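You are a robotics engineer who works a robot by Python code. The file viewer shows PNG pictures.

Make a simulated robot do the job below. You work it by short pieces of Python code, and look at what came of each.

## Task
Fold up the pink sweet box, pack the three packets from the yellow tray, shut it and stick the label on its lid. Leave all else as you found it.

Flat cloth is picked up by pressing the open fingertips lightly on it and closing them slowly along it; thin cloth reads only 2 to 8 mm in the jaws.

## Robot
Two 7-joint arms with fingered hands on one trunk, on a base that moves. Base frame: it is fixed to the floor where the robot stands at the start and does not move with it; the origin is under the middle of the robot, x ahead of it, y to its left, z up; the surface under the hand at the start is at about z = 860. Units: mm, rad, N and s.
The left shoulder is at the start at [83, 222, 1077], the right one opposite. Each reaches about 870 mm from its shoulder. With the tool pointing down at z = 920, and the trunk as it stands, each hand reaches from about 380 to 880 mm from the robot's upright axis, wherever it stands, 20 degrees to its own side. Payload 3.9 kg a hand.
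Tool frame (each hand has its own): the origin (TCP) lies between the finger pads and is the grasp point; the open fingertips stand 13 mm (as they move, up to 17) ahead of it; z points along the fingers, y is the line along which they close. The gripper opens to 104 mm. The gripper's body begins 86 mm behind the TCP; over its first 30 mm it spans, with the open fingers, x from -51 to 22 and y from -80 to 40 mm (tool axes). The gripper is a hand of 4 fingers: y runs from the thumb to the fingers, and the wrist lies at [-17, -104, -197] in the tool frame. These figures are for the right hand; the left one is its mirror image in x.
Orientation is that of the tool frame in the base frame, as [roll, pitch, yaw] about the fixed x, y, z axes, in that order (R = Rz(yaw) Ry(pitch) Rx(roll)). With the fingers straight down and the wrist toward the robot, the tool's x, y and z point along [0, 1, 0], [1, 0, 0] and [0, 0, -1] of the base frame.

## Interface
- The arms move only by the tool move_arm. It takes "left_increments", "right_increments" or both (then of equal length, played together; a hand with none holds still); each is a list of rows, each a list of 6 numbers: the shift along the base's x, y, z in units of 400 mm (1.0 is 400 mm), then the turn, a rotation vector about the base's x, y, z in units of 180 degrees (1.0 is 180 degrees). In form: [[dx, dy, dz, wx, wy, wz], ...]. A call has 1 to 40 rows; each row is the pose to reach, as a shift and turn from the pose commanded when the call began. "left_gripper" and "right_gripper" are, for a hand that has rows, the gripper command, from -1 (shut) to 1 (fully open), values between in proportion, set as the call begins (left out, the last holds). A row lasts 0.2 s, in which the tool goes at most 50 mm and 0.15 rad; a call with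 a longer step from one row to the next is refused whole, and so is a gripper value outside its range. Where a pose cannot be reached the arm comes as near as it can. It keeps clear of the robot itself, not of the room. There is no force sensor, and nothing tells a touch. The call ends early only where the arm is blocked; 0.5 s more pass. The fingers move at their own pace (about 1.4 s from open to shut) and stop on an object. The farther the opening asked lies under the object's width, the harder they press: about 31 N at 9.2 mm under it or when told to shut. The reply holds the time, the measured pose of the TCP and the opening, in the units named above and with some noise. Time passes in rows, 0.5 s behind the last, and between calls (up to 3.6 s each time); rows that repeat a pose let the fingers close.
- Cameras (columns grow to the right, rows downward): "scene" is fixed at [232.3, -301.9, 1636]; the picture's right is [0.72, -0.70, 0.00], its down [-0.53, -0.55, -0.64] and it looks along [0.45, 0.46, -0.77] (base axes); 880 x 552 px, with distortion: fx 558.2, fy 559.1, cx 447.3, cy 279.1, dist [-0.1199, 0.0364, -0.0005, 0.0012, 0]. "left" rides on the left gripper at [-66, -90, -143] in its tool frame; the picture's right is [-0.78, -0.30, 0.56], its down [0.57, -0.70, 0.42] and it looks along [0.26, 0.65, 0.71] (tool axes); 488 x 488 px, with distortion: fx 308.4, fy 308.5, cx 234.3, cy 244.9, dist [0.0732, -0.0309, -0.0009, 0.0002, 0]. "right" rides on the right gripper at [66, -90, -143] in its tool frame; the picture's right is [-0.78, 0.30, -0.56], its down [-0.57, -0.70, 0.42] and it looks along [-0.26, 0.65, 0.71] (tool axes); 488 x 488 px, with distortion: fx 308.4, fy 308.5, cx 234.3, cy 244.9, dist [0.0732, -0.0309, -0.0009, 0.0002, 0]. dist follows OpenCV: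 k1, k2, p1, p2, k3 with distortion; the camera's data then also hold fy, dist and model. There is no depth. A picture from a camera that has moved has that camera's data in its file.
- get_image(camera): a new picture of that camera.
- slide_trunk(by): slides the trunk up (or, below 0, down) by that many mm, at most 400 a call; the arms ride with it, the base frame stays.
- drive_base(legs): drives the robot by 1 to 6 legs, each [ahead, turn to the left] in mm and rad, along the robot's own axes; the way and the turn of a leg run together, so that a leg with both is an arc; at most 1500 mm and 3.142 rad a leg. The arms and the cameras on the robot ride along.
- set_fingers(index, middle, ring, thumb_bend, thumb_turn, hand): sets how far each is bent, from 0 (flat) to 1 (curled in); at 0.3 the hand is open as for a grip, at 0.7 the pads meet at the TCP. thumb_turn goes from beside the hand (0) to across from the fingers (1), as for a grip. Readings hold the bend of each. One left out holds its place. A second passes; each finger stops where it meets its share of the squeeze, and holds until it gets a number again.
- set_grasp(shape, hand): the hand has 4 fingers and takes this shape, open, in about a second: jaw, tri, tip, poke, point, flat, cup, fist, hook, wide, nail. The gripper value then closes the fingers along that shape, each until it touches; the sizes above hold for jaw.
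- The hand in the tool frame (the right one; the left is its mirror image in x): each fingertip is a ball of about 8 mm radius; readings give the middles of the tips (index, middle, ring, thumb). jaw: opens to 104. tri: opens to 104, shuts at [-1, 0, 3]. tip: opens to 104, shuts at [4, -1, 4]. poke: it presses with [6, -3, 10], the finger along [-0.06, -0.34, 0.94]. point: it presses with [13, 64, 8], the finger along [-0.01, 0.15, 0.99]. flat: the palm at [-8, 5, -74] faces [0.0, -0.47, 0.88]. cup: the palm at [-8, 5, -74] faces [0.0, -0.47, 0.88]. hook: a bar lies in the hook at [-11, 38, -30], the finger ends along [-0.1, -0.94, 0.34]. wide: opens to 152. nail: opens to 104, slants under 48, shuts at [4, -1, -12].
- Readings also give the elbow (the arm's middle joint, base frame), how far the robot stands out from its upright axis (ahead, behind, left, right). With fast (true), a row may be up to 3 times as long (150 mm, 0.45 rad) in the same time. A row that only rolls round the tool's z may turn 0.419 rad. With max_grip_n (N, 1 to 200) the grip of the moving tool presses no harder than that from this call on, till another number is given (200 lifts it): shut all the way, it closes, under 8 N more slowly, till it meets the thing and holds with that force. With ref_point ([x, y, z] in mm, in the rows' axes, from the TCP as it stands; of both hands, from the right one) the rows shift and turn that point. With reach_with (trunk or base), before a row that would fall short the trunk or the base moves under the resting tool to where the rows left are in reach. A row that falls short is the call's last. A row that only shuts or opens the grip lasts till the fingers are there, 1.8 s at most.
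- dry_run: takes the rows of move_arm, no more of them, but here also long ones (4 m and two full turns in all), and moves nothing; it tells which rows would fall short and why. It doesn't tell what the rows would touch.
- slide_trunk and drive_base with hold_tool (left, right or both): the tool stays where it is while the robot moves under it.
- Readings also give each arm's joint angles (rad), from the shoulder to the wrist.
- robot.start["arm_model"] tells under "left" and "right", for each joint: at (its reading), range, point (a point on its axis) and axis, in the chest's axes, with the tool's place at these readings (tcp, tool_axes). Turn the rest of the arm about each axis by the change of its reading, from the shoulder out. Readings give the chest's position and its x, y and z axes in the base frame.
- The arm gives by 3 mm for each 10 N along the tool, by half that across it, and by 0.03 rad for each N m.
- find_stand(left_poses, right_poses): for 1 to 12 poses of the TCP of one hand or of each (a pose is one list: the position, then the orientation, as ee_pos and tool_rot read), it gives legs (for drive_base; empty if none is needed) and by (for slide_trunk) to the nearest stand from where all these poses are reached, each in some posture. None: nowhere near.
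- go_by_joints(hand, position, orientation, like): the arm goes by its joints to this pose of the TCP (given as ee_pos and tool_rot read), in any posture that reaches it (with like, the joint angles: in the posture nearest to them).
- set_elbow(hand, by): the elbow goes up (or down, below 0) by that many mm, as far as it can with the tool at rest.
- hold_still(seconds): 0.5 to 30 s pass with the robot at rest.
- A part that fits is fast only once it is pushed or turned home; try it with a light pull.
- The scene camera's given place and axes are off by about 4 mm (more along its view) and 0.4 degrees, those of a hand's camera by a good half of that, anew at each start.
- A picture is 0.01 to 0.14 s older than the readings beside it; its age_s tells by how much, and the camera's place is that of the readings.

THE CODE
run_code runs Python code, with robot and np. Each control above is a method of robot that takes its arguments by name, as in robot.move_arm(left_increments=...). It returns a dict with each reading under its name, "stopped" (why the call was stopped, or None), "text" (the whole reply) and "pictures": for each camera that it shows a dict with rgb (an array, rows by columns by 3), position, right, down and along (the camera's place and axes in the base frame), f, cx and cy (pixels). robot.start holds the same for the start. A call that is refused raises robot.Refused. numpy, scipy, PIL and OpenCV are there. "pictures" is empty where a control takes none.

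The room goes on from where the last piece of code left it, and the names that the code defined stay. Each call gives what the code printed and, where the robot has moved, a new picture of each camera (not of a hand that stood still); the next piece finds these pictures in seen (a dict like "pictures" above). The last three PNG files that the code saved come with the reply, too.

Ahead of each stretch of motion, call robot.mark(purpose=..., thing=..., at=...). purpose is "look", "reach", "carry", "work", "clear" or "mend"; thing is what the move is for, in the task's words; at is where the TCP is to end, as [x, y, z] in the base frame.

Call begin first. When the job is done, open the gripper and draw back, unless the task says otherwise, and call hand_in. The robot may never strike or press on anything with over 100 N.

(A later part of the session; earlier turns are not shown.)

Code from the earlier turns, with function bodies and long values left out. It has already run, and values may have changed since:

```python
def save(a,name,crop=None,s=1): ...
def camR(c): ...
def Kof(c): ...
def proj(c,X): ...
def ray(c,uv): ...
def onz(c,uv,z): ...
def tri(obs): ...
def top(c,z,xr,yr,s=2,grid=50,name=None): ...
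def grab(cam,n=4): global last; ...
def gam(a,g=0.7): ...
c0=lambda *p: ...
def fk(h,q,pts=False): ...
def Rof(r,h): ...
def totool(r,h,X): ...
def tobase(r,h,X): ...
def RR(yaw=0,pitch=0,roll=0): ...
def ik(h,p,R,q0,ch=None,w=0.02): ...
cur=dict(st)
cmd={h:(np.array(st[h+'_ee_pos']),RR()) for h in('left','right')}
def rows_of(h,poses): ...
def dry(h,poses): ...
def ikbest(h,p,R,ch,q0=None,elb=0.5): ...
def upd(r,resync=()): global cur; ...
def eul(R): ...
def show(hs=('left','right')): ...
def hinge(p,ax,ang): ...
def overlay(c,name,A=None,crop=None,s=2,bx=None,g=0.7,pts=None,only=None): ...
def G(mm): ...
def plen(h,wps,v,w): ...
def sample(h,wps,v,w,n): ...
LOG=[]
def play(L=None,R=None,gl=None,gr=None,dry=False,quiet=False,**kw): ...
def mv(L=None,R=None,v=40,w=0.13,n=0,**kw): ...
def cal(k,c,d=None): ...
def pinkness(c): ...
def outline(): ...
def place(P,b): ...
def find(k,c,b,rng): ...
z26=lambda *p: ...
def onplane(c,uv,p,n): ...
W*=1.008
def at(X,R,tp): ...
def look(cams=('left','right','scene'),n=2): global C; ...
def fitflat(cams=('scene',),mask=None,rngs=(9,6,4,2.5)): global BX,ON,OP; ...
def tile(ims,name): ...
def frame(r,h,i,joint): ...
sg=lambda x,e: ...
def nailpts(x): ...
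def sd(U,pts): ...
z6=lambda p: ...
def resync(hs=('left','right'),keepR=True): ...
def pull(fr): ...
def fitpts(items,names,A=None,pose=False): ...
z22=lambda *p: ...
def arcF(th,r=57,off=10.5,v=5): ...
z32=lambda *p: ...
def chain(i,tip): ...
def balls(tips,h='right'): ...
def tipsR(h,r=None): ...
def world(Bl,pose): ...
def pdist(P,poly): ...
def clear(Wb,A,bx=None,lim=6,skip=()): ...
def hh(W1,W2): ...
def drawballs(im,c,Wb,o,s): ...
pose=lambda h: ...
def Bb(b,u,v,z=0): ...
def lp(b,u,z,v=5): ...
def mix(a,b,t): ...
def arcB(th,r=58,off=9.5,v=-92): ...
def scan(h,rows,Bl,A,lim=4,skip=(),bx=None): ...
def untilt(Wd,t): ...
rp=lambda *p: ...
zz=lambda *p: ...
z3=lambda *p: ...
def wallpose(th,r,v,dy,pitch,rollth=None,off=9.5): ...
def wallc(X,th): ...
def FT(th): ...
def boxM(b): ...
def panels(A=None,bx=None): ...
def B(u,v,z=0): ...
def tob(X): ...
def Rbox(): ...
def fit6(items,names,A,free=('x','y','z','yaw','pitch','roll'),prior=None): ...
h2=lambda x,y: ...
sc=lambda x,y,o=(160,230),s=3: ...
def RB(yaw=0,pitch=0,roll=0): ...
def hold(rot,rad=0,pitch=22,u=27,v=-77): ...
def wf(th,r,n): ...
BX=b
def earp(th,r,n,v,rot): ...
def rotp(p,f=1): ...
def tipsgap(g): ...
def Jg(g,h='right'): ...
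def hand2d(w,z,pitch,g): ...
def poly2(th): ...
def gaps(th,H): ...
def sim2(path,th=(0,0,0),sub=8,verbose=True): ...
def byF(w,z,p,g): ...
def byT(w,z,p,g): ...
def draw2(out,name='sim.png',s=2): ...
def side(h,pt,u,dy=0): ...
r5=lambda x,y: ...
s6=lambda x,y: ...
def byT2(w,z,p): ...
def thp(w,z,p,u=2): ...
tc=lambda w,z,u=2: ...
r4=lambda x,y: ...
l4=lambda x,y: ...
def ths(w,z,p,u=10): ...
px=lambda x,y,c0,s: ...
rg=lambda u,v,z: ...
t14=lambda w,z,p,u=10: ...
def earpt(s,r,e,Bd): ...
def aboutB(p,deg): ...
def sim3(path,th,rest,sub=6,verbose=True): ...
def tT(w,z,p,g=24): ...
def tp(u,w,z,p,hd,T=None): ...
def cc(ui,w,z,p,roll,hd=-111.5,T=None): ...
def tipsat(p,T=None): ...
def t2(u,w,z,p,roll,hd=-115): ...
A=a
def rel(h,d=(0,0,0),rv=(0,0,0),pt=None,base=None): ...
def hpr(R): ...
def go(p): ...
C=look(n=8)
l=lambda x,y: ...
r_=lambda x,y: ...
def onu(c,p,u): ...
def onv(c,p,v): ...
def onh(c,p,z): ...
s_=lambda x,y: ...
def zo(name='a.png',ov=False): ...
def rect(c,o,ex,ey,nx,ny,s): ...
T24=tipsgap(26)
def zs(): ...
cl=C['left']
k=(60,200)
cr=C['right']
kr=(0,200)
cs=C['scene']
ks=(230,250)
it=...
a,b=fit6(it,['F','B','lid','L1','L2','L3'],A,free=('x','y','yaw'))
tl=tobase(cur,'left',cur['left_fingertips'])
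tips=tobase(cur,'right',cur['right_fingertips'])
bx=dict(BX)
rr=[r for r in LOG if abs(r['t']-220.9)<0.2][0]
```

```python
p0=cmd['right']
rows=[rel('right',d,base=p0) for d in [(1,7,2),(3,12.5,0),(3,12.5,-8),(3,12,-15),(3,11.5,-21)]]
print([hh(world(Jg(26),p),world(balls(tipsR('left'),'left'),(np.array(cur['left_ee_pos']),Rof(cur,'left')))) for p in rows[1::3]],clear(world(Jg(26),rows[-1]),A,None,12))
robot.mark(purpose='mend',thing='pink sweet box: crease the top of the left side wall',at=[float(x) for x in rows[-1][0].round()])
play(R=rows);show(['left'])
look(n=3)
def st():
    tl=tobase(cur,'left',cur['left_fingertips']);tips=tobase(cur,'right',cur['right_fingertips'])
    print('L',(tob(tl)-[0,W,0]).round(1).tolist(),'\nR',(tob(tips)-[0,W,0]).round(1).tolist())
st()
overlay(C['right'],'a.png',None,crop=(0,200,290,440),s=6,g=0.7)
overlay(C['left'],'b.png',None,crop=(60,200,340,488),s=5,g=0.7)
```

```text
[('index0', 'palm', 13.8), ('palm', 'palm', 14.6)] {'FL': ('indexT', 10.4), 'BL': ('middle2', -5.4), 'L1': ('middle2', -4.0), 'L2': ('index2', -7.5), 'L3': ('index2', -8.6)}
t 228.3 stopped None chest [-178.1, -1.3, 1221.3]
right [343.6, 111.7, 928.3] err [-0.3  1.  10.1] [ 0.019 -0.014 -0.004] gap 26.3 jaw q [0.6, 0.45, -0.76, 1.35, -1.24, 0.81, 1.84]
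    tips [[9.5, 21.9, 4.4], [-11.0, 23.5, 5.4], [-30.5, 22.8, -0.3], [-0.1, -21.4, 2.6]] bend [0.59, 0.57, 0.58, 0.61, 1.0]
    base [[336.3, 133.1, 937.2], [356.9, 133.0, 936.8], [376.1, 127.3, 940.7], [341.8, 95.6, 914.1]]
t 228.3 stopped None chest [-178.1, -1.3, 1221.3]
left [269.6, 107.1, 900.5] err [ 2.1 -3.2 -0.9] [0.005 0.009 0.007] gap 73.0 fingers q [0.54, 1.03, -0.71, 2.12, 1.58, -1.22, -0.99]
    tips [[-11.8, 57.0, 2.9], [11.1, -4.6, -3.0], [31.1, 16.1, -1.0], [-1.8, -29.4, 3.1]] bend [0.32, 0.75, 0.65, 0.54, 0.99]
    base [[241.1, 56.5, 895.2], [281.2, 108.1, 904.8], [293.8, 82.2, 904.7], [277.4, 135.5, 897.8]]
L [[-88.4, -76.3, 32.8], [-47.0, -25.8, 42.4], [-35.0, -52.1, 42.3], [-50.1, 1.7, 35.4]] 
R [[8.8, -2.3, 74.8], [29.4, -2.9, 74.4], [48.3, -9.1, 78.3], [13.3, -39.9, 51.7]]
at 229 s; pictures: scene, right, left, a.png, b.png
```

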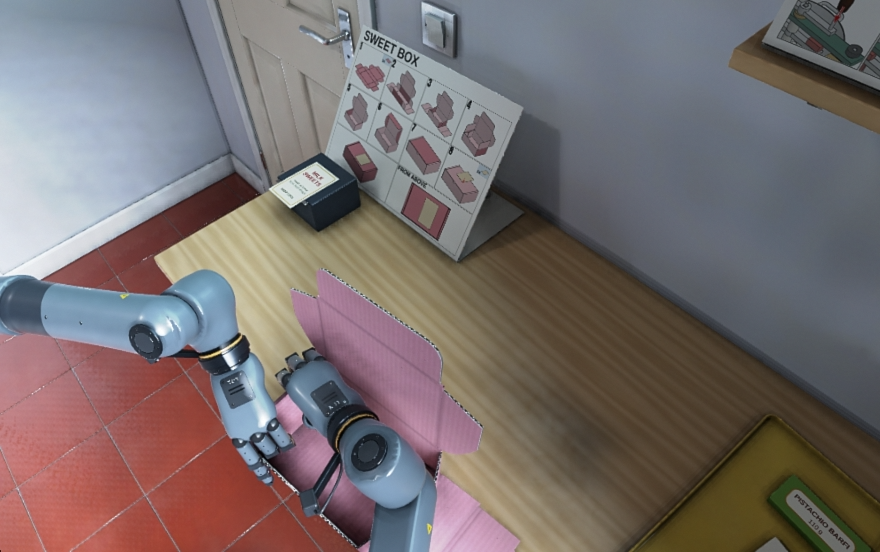

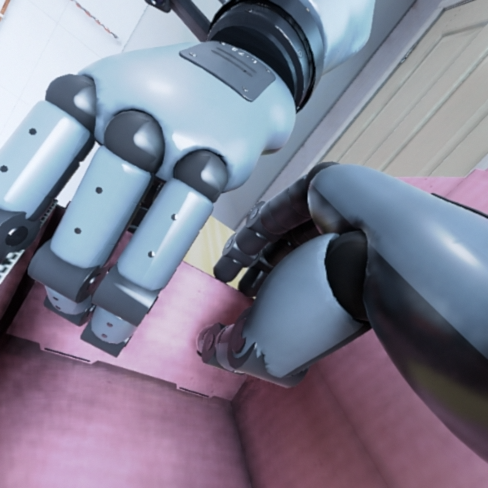

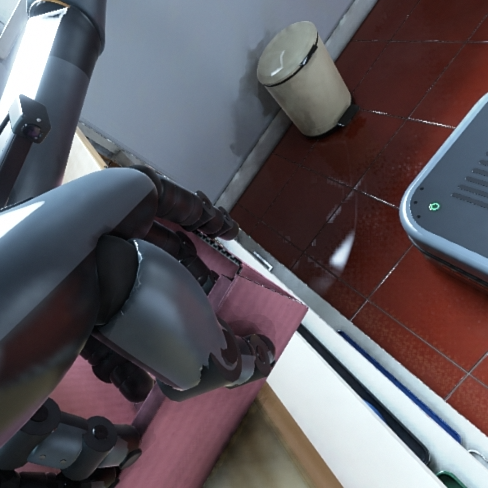

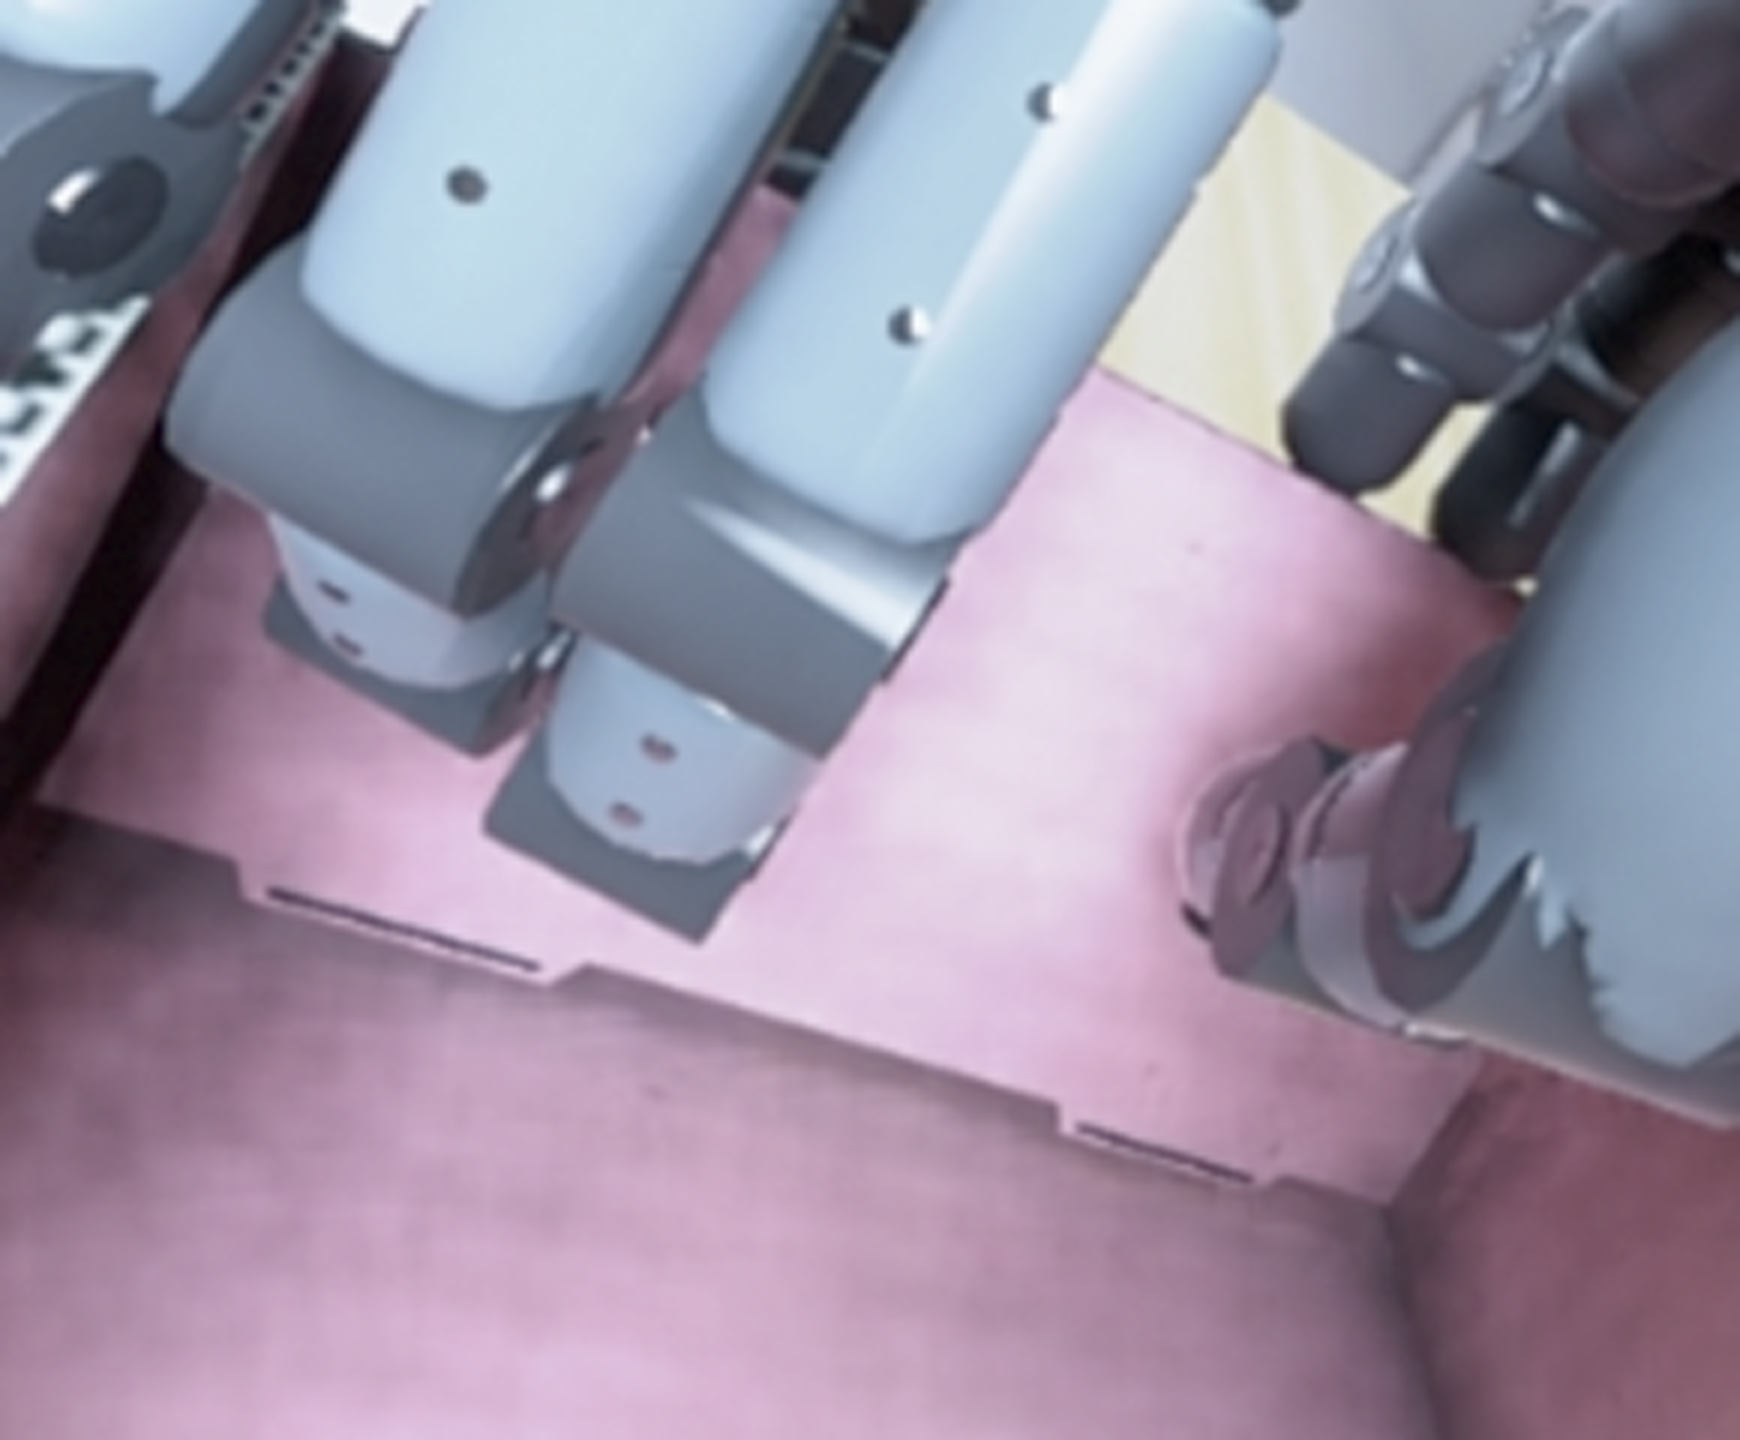

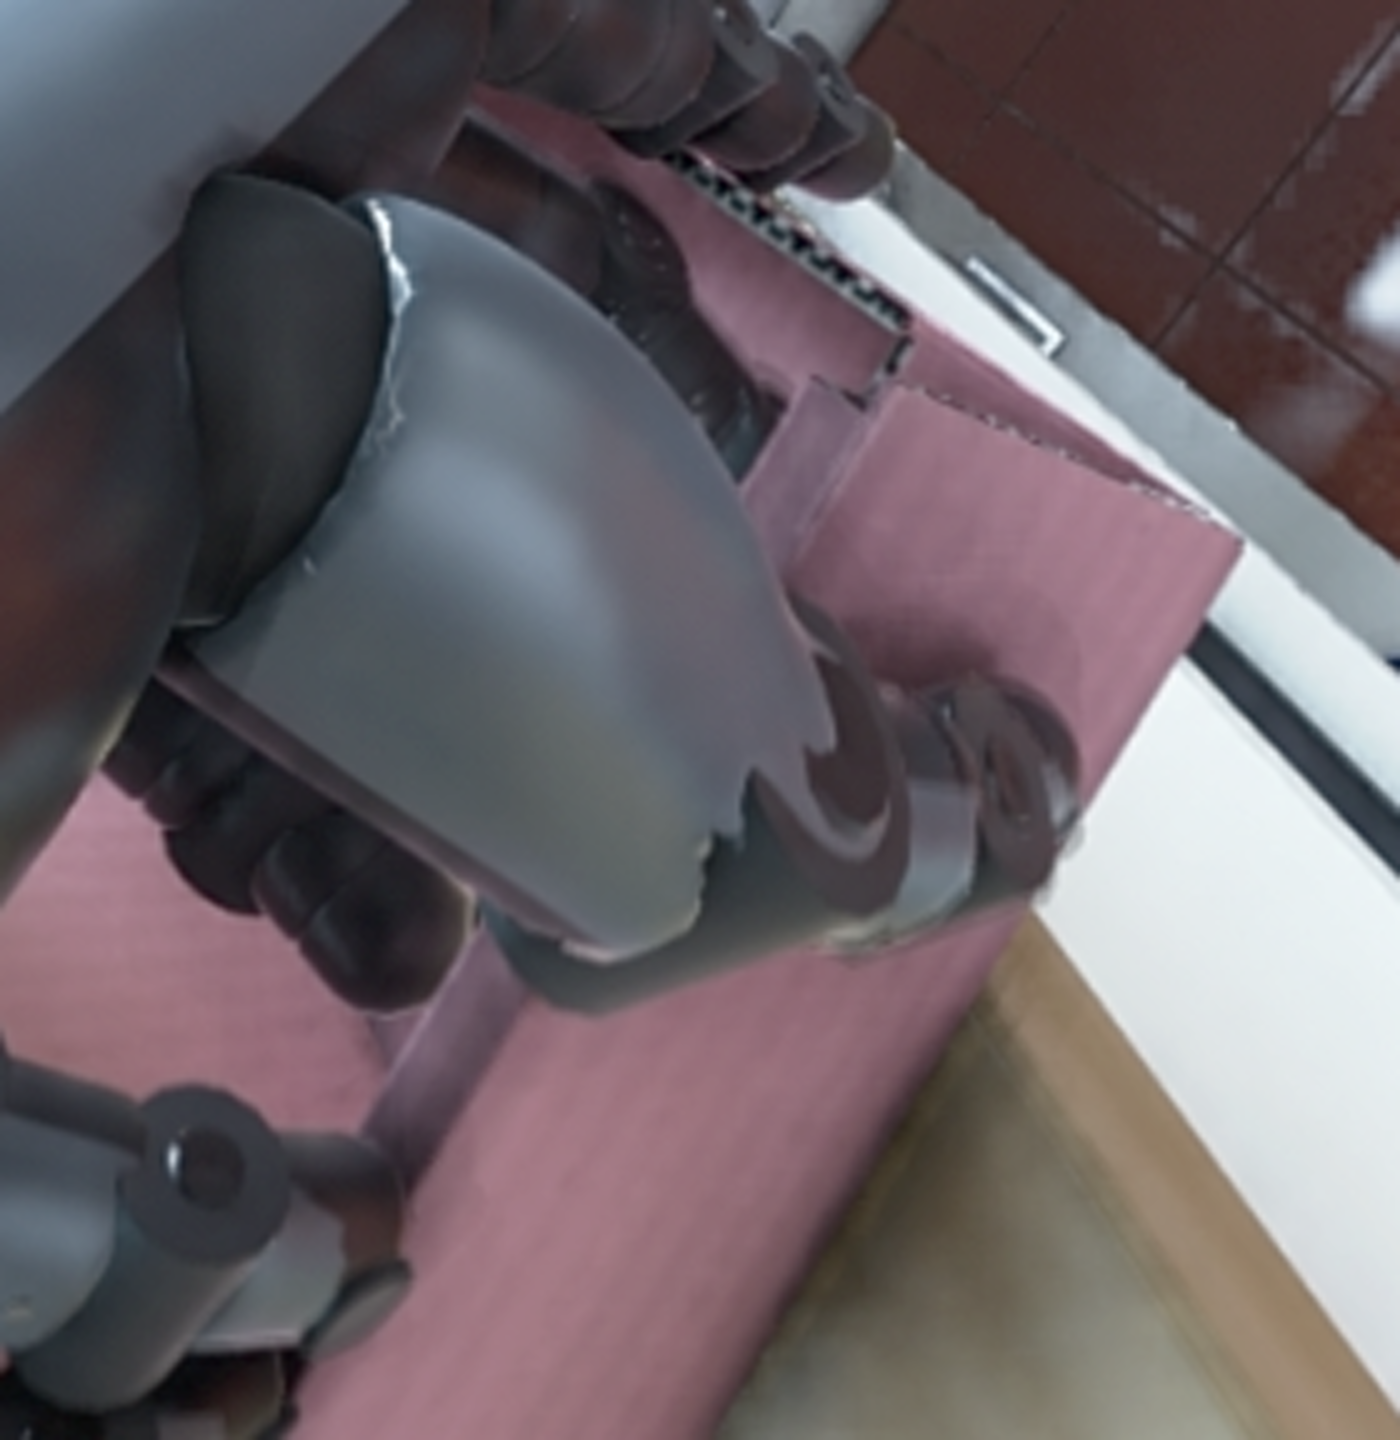

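```python
cl=C['left'];k=(60,200);cr=C['right'];kr=(0,200);cs=C['scene'];ks=(230,250)
overlay(C['scene'],'c.png',None,crop=(230,250,550,552),s=4)
it=[(cl,'L1',0,px(1240,540,k,5)),(cl,'L1',1,px(893,386,k,5)),(cl,'L2',1,px(813,378,k,5)),(cl,'F',2,px(908,322,k,5)),
    (cr,'L3',1,px(38,803,kr,6)),(cr,'L3',2,px(1390,1205,kr,6)),(cr,'F',2,px(335,10,kr,6)),
    (cs,'DL',5,(292,289)),(cs,'DR',5,(483,428)),(cs,'DR',4,(478,451))]
a,b=fit6(it,['F','B','lid','L1','L2','L3'],A,free=('x','y','z','yaw'),prior={'lid':(-3,2)})
a,b=fit6(it,['F','B','lid','L1','L2','L3'],A,free=('x','y','yaw'),prior={'lid':(-3,2)})
BX.update(b);A.update(a);st()
overlay(C['scene'],'c.png',A,crop=(230,250,550,552),s=4,only=['B','lid','DL','DR','F','R1','FR','BR'])
```

```text
{'F': 84.2, 'B': 85.6, 'lid': -2.8, 'L1': 89.6, 'L2': 73.8, 'L3': 92.6} {'x': 335.8, 'y': 14.3, 'z': 862.2, 'yaw': 6.7, 'pitch': 0.0, 'roll': 0.0} res [0.5 0.8 1.6 1.8 1.5 1.2 2.7 1.6 0.8 1.3]
{'F': 84.2, 'B': 85.6, 'lid': -2.8, 'L1': 89.6, 'L2': 75.0, 'L3': 91.4} {'x': 335.7, 'y': 14.4, 'z': 862.4, 'yaw': 6.6, 'pitch': 0.0, 'roll': 0.0} res [0.5 0.9 1.7 1.9 1.5 1.2 2.3 1.7 0.8 1.3]
L [[-89.1, -62.5, 32.8], [-43.3, -16.0, 42.4], [-33.7, -43.2, 42.3], [-43.9, 11.7, 35.4]] 
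R [[14.3, 2.5, 74.8], [34.8, -0.0, 74.4], [53.1, -7.8, 78.3], [15.4, -35.5, 51.7]]
at 229 s; pictures: c.png
```

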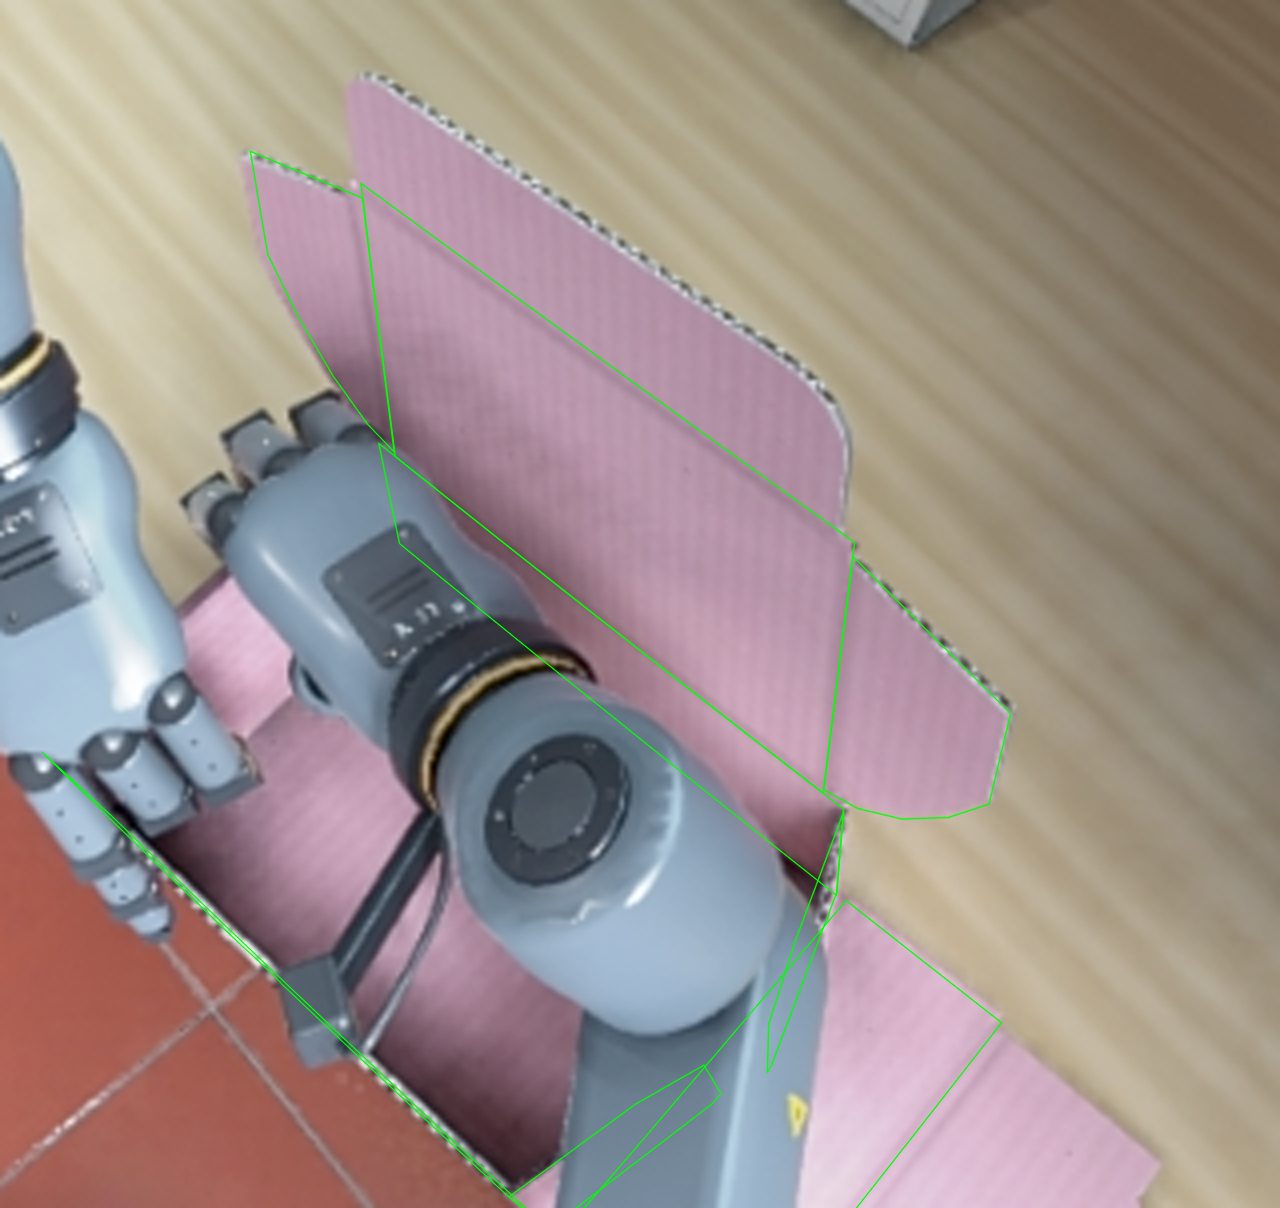

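```python
A.update(BR=62)
WLf=world(balls(tipsR('left'),'left'),(np.array(cur['left_ee_pos']),Rof(cur,'left')))
Rp=RB(84,33,4)
def pr(w,z,u=32): return at(B(u,W+w,z),Rp,T24[1])
rows=[rel('right',(0,0,9)),rel('right',(0,-2,17)),pr(-9,83),pr(-9,75),pr(-9,66),pr(-9,58)]
print([hh(world(Jg(26),p),WLf) for p in (rows[2],pr(-9,74))],clear(world(Jg(26),pr(-9,76)),A,None,12),(tipsat(pr(-9,76),T24)-[0,W,0]).round(1).tolist())
play(R=rows);show(['left'])
look(n=3);st()
overlay(C['right'],'a.png',None,crop=(0,200,290,440),s=6,g=0.7)
overlay(C['left'],'b.png',None,crop=(60,200,340,488),s=5,g=0.7)
```

```text
[('index0', 'palm', 18.3), ('index0', 'palm', 19.8)] {'BL': ('middleT', 3.3), 'L1': ('indexT', 1.9), 'L2': ('middleT', -3.1), 'L3': ('middleT', -3.1)} [[12.9, -7.0, 77.3], [32.0, -9.0, 76.0], [52.1, -13.3, 77.9], [15.7, -44.7, 54.6]]
t 230.4 stopped None chest [-180.6, -1.9, 1222.2]
right [343.5, 101.3, 926.8] err [-0.4 -2.1 13.2] [ 0.027 -0.002 -0.004] gap 25.7 jaw q [0.65, 0.43, -0.76, 1.23, -1.15, 0.96, 1.76]
    tips [[9.1, 27.0, 5.7], [-11.7, 21.2, 3.6], [-31.2, 21.4, 0.0], [-0.1, -21.4, 2.6]] bend [0.54, 0.6, 0.6, 0.61, 1.0]
    base [[334.9, 126.7, 938.0], [355.6, 120.9, 935.0], [375.3, 119.2, 936.8], [342.8, 85.1, 912.6]]
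t 230.4 stopped None chest [-180.6, -1.9, 1222.2]
left [269.4, 107.1, 900.9] err [ 1.9 -3.2 -0.5] [0.007 0.008 0.008] gap 71.8 fingers q [0.54, 1.03, -0.71, 2.12, 1.58, -1.22, -0.99]
    tips [[-11.8, 57.0, 2.9], [11.1, -5.2, -1.0], [31.1, 16.1, -1.0], [-2.5, -28.8, 2.6]] bend [0.32, 0.74, 0.65, 0.57, 0.99]
    base [[241.0, 56.5, 895.5], [281.4, 108.6, 903.2], [293.7, 82.2, 905.0], [276.2, 135.2, 898.7]]
L [[-89.2, -62.6, 33.1], [-43.1, -15.5, 40.9], [-33.9, -43.2, 42.6], [-45.1, 11.5, 36.3]] 
R [[12.2, -3.7, 75.6], [32.1, -11.9, 72.6], [51.4, -15.8, 74.4], [15.2, -45.9, 50.2]]
at 231 s; pictures: scene, right, a.png, b.png
```

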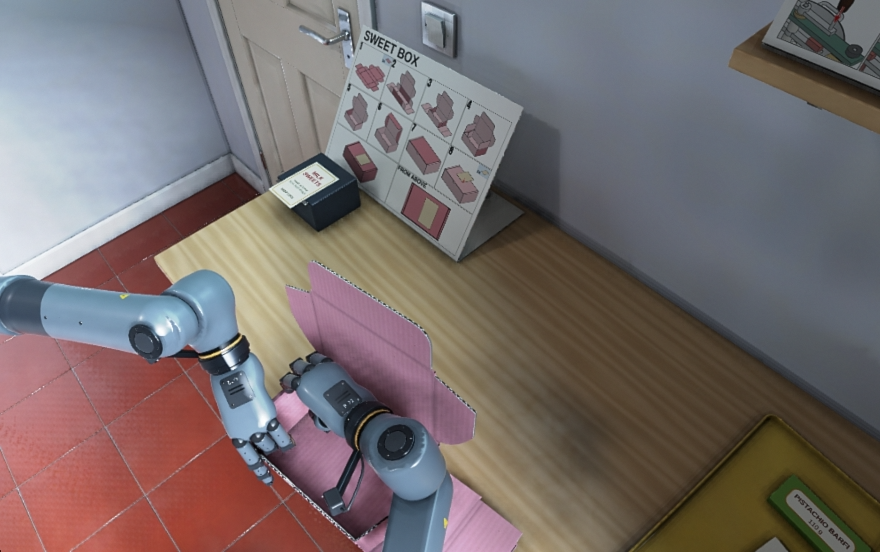

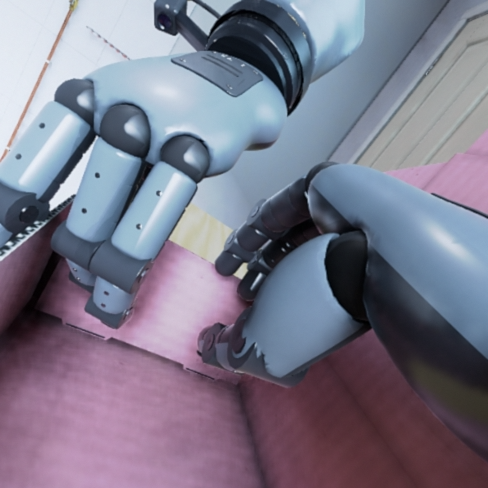

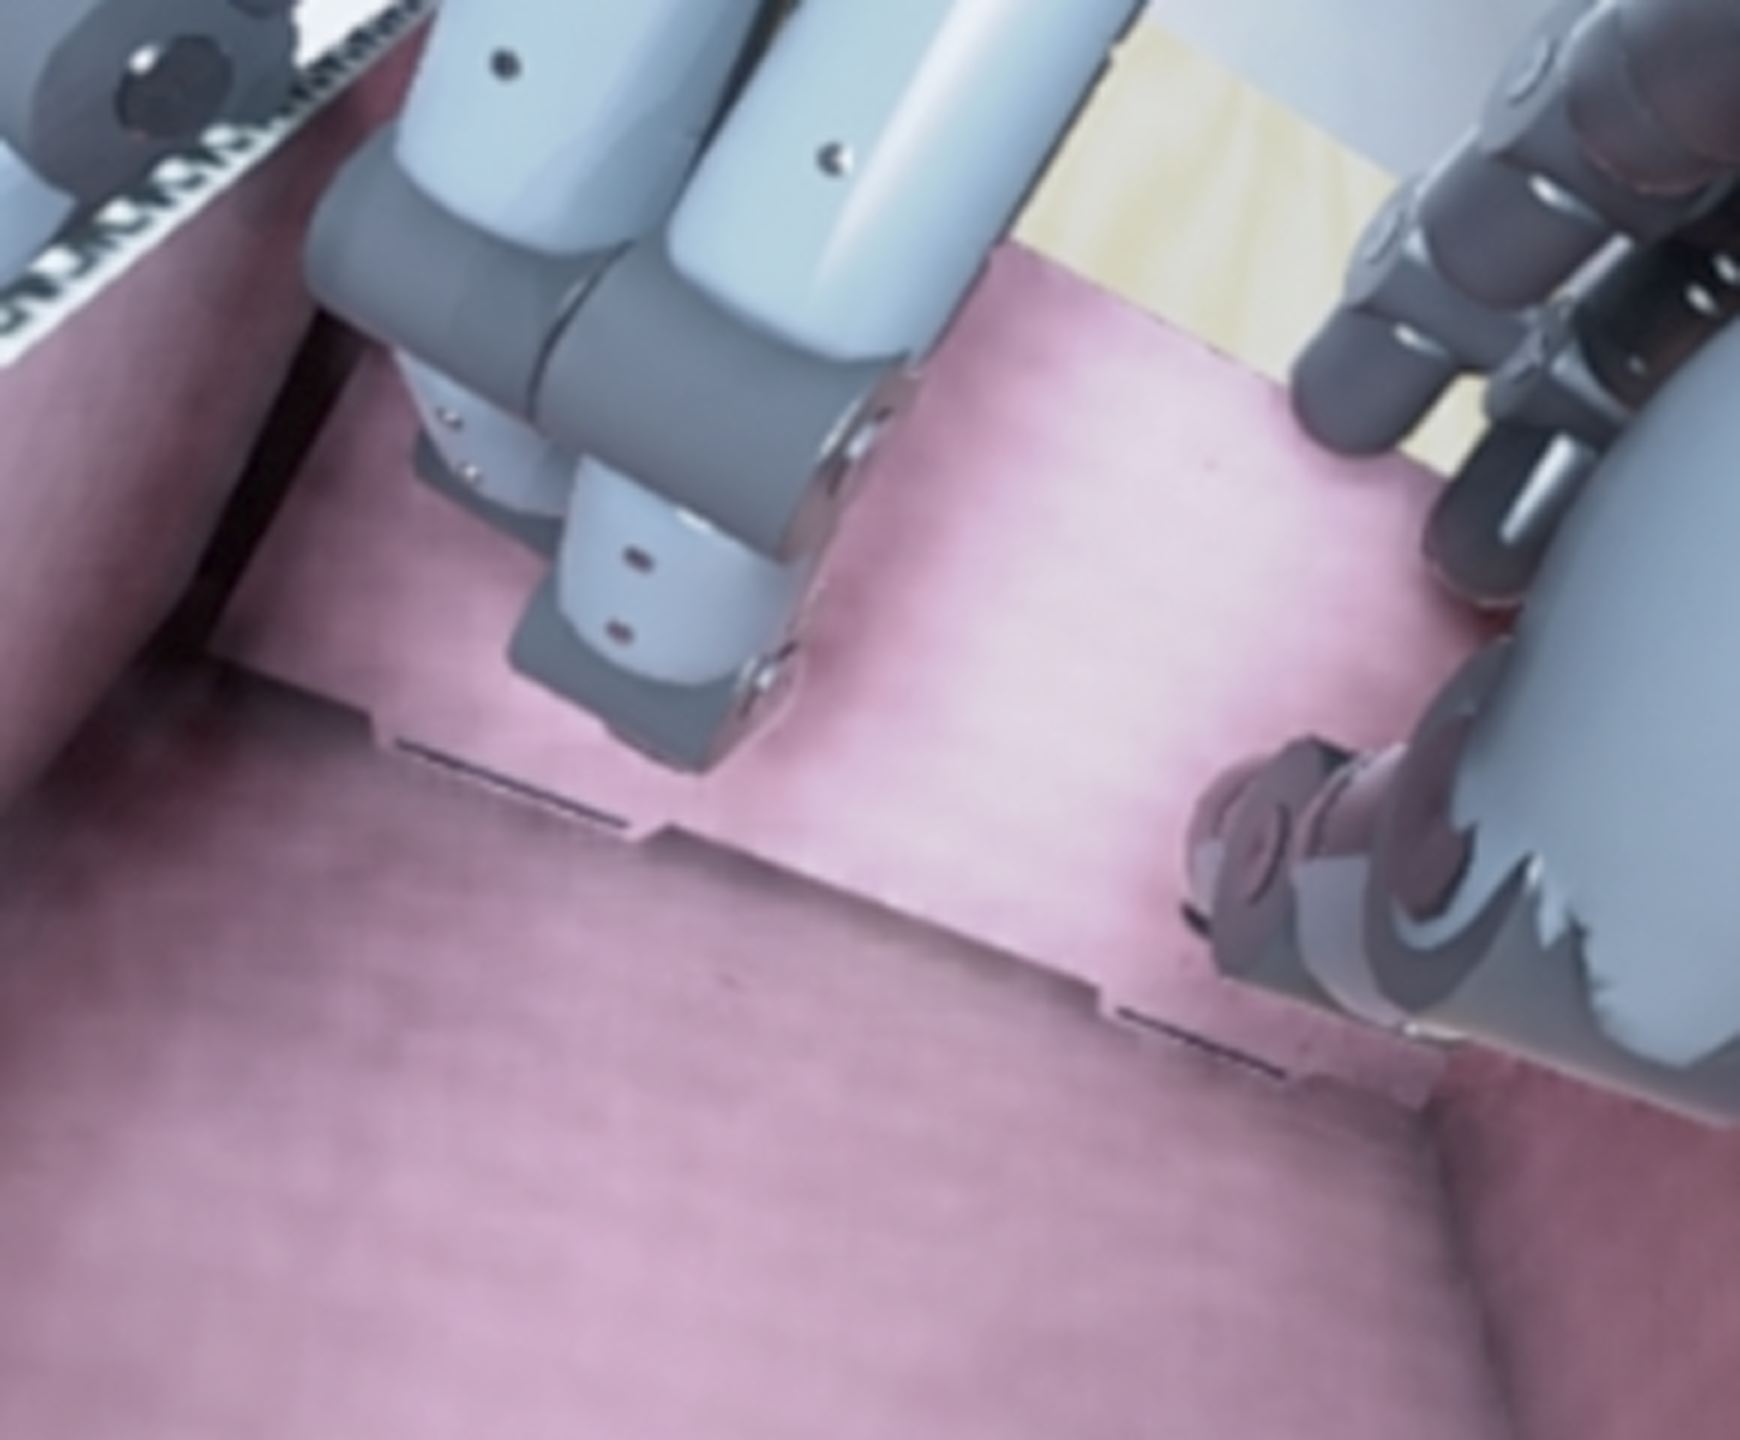

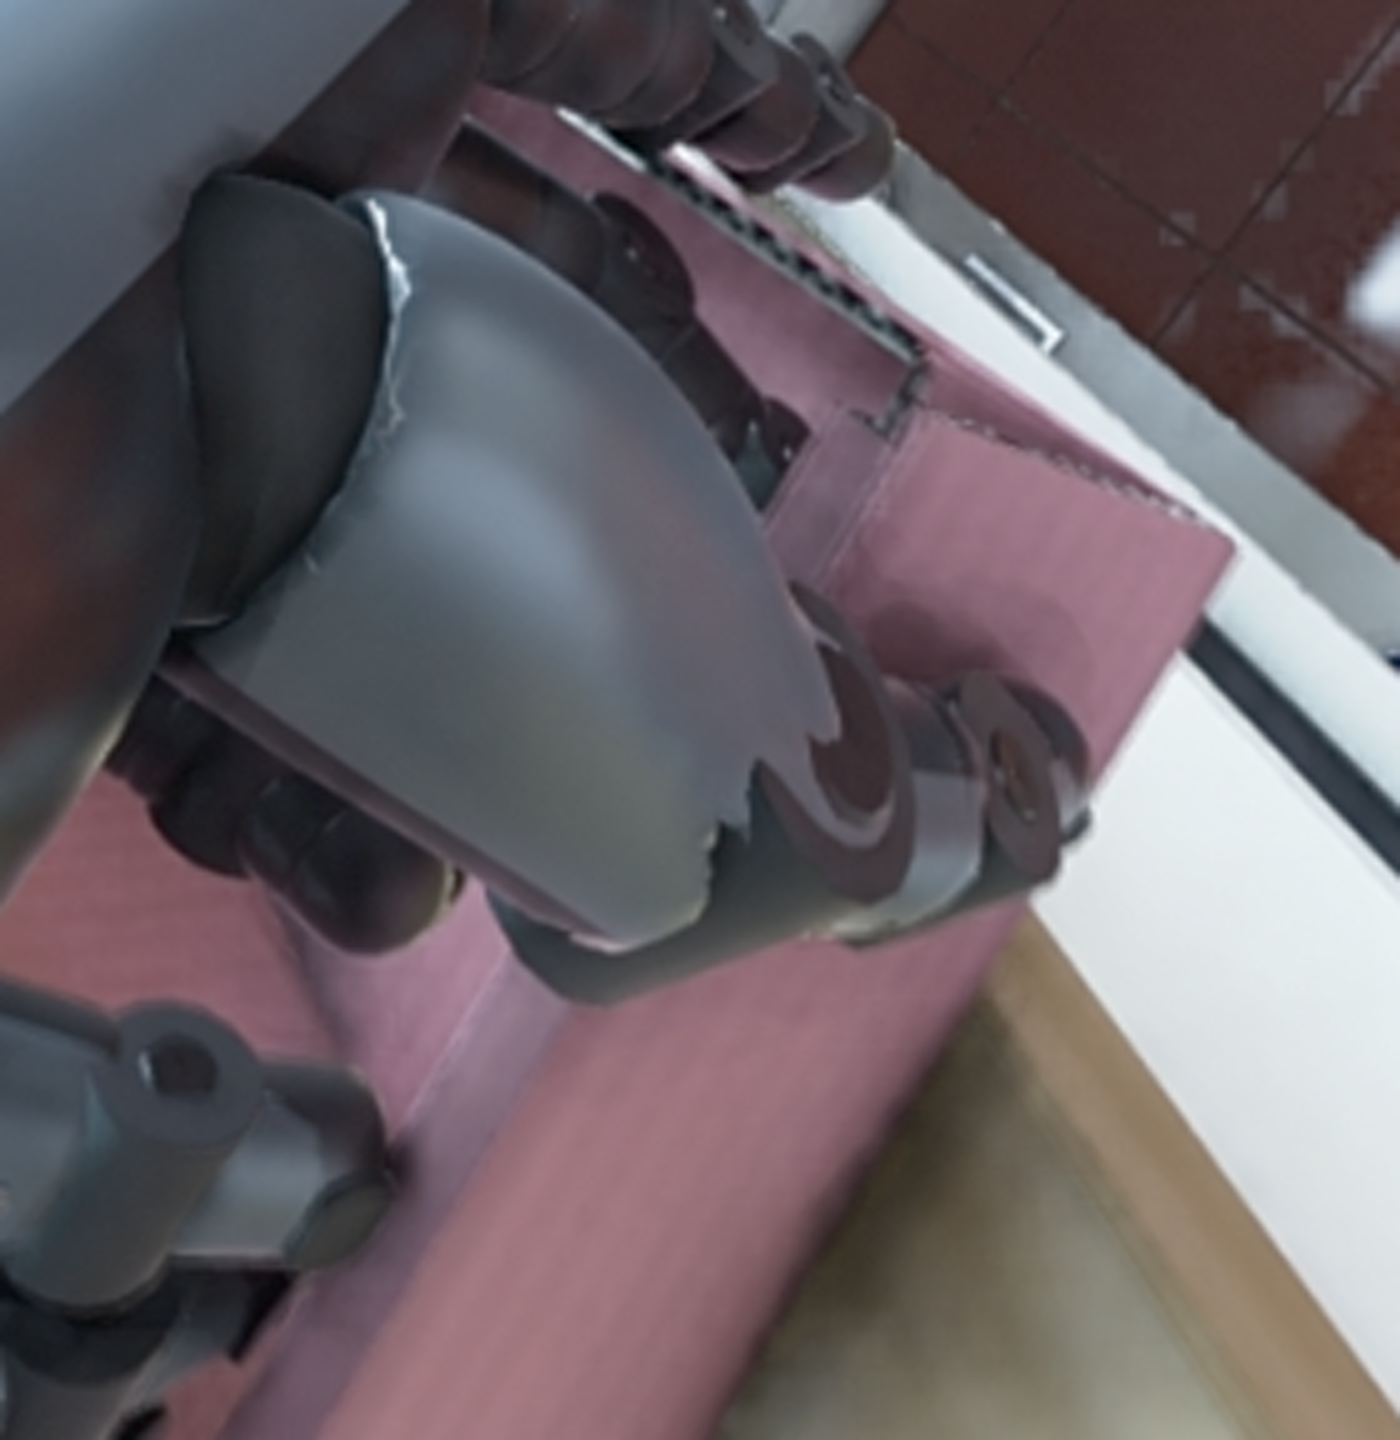

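```python
cl=C['left'];cr=C['right'];cs=C['scene']
overlay(C['scene'],'c.png',None,crop=(230,250,550,552),s=4)
it=[(cl,'L1',0,px(1234,545,k,5)),(cl,'L1',1,px(915,410,k,5)),(cl,'L2',1,px(845,408,k,5)),(cl,'F',2,px(922,352,k,5)),
    (cr,'L3',1,px(205,648,kr,6)),(cr,'L3',2,px(1418,1110,kr,6)),
    (cs,'DL',5,(287,284)),(cs,'DR',5,(476,414)),(cs,'DR',4,(473,438))]
a,b=fit6(it,['F','B','lid','L1','L2','L3'],A,free=('x','y','z','yaw'),prior={'lid':(-3,2)})
a,b=fit6(it,['F','B','lid','L1','L2','L3'],A,free=('x','y','yaw'),prior={'lid':(-3,2)})
BX.update(b);A.update(a);st()
overlay(C['scene'],'c.png',A,crop=(230,250,550,552),s=4,only=['B','lid','DL','DR','F','R1','FR','BR'])
ims=[]
for l2 in (75,90,105):
    aa=dict(a);aa['L2']=l2
    ims.append(overlay(cl,None,aa,crop=(205,260,260,315),s=11,bx=b,only=['L1','L2']))
tile(ims,'b.png')
```

```text
{'F': 85.6, 'B': 85.7, 'lid': -3.2, 'L1': 89.1, 'L2': 80.7, 'L3': 84.3} {'x': 339.1, 'y': 23.7, 'z': 862.9, 'yaw': 8.6, 'pitch': 0.0, 'roll': 0.0} res [6.5 0.1 0.5 1.2 1.1 2.1 1.4 3.3 1. ]
{'F': 85.6, 'B': 85.8, 'lid': -3.3, 'L1': 89.1, 'L2': 76.8, 'L3': 88.4} {'x': 339.4, 'y': 23.5, 'z': 862.4, 'yaw': 8.7, 'pitch': 0.0, 'roll': 0.0} res [6.4 0.2 0.4 1.  1.4 2.2 1.1 3.5 1.3]
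L [[-92.3, -67.9, 33.1], [-44.5, -22.5, 40.9], [-36.3, -50.5, 42.6], [-45.5, 4.6, 36.3]] 
R [[11.2, -12.7, 75.6], [30.8, -21.5, 72.6], [50.0, -26.2, 74.4], [12.7, -55.0, 50.2]]
at 231 s; pictures: c.png, b.png
```

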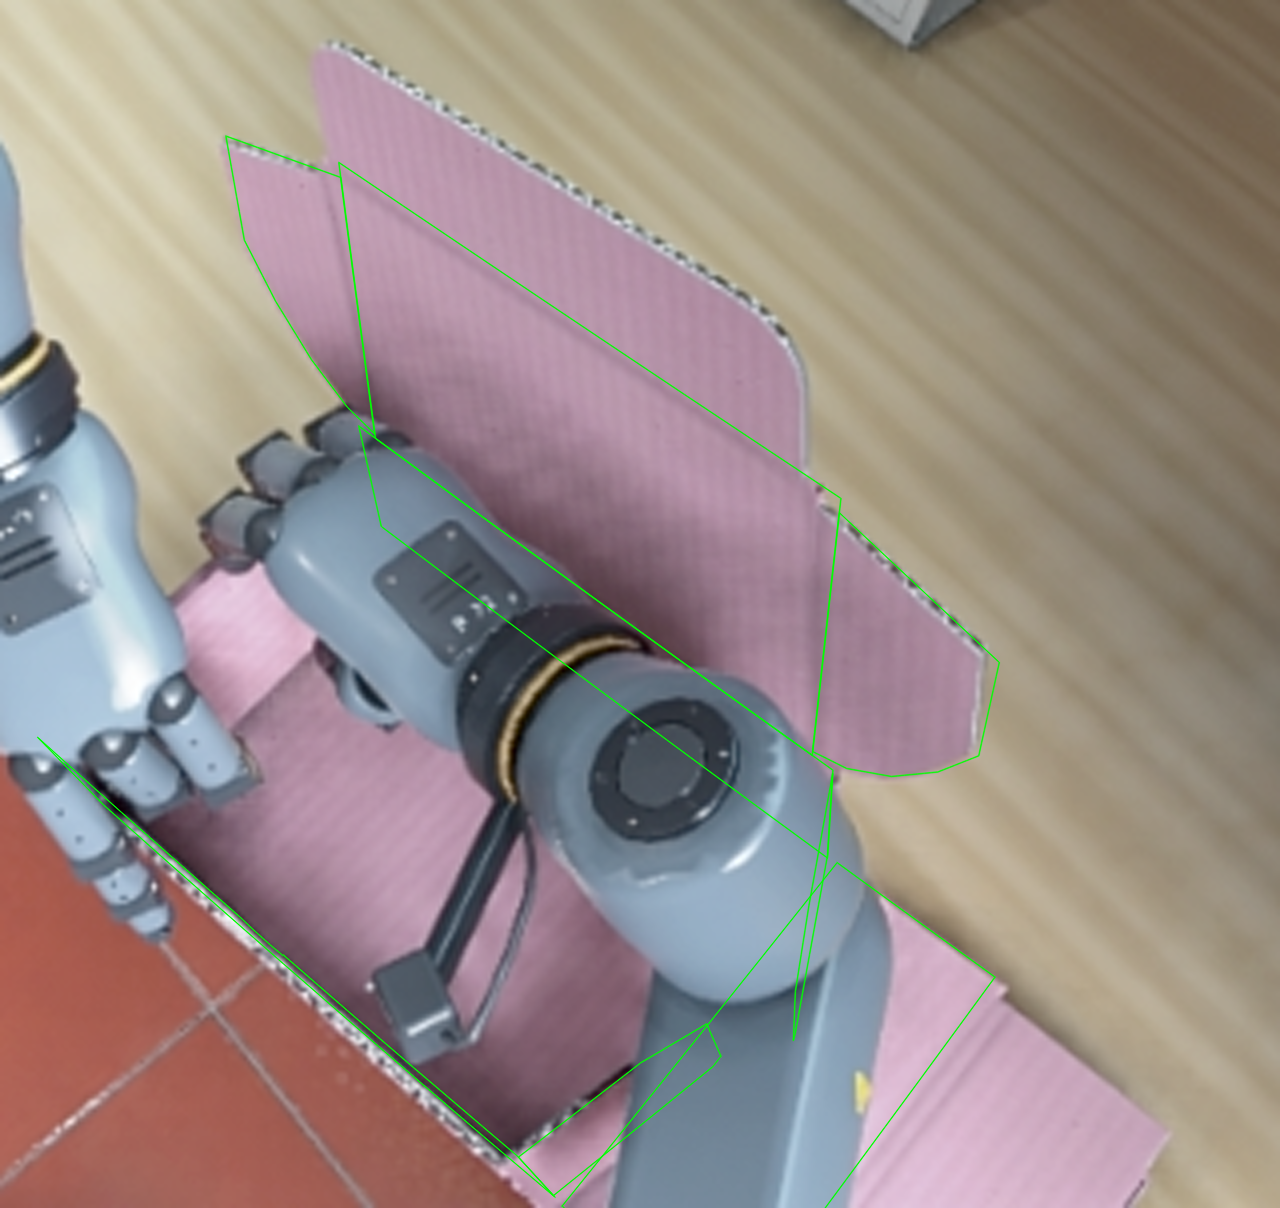

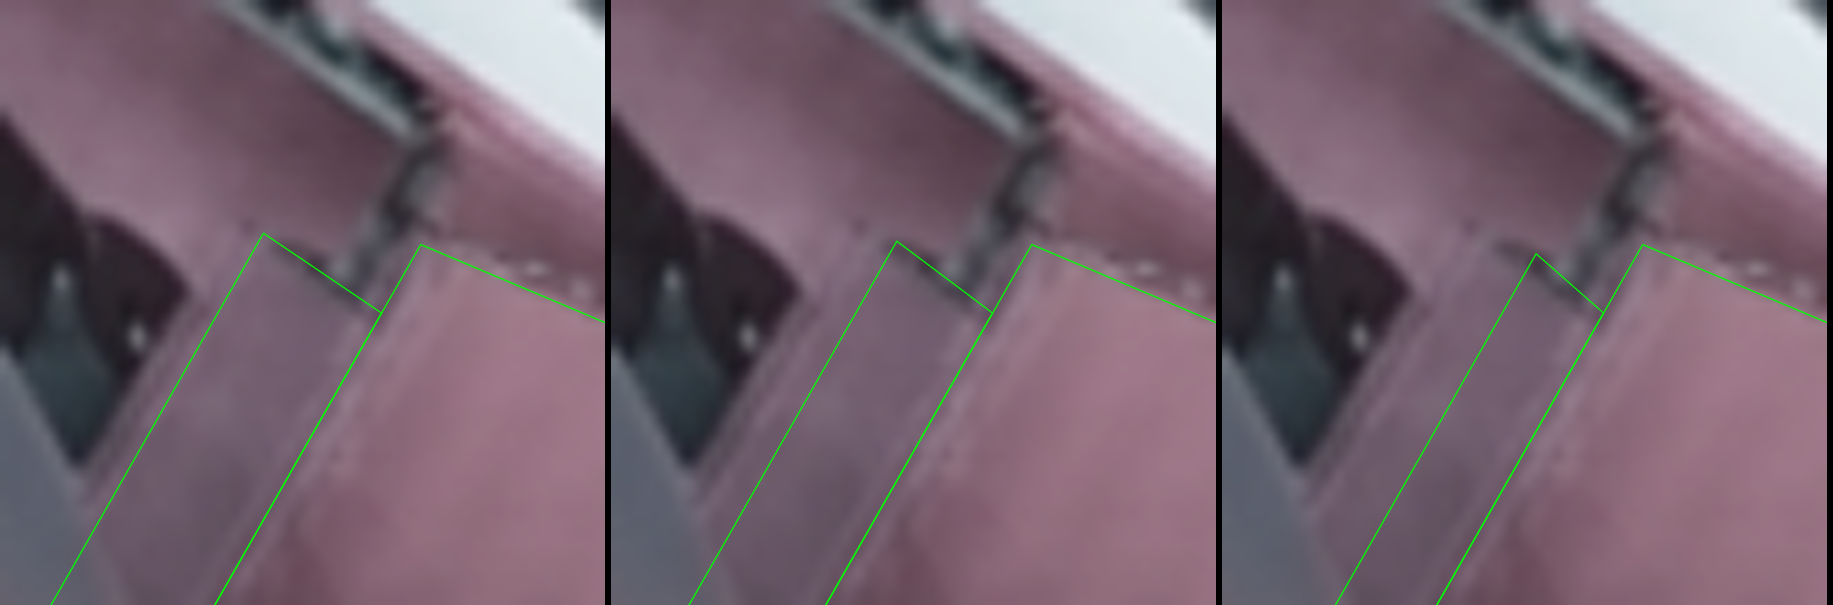

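```python
it=it[:6]+[(cs,'DL',5,px(224,146,ks,4)),(cs,'DR',5,px(984,652,ks,4)),(cs,'DR',4,px(974,754,ks,4)),(cs,'F',8,px(503,1157,ks,4)),(cs,'R3',2,px(1170,1133,ks,4)),(cs,'lid',3,px(820,488,ks,4))]
print(panels(A)['R3'].round(0),panels(A)['lid'].round(0))
it=it[:10]
a,b=fit6(it,['F','B','lid','L1','L2','L3'],A,free=('x','y','z','yaw','pitch','roll'),prior={'lid':(-3,2)})
overlay(C['scene'],'c.png',a,bx=b,crop=(230,250,550,552),s=4,only=['B','lid','DL','DR','F','R1','FR','BR','R3'])
print(panels(a,b)['base'].round(1))
```

```text
[[ 298. -176.  862.]
 [ 310. -241.  862.]
 [ 446. -221.  862.]
 [ 439. -154.  862.]] [[ 433.  -66.  931.]
 [ 402.  137.  931.]
 [ 420.  140. 1075.]
 [ 451.  -63. 1075.]]
{'F': 85.5, 'B': 85.9, 'lid': -2.8, 'L1': 89.2, 'L2': 55.9, 'L3': 114.3} {'x': 338.4, 'y': 16.7, 'z': 866.3, 'yaw': 7.6, 'pitch': 0.1, 'roll': -3.2} res [1.  0.9 1.1 0.2 0.5 0.2 1.  0.6 0.9 1.1]
[[ 280.7 -107.3  872.8]
 [ 250.1  121.2  860.1]
 [ 396.2  140.7  859.8]
 [ 426.8  -87.7  872.6]]
at 231 s; pictures: c.png
```

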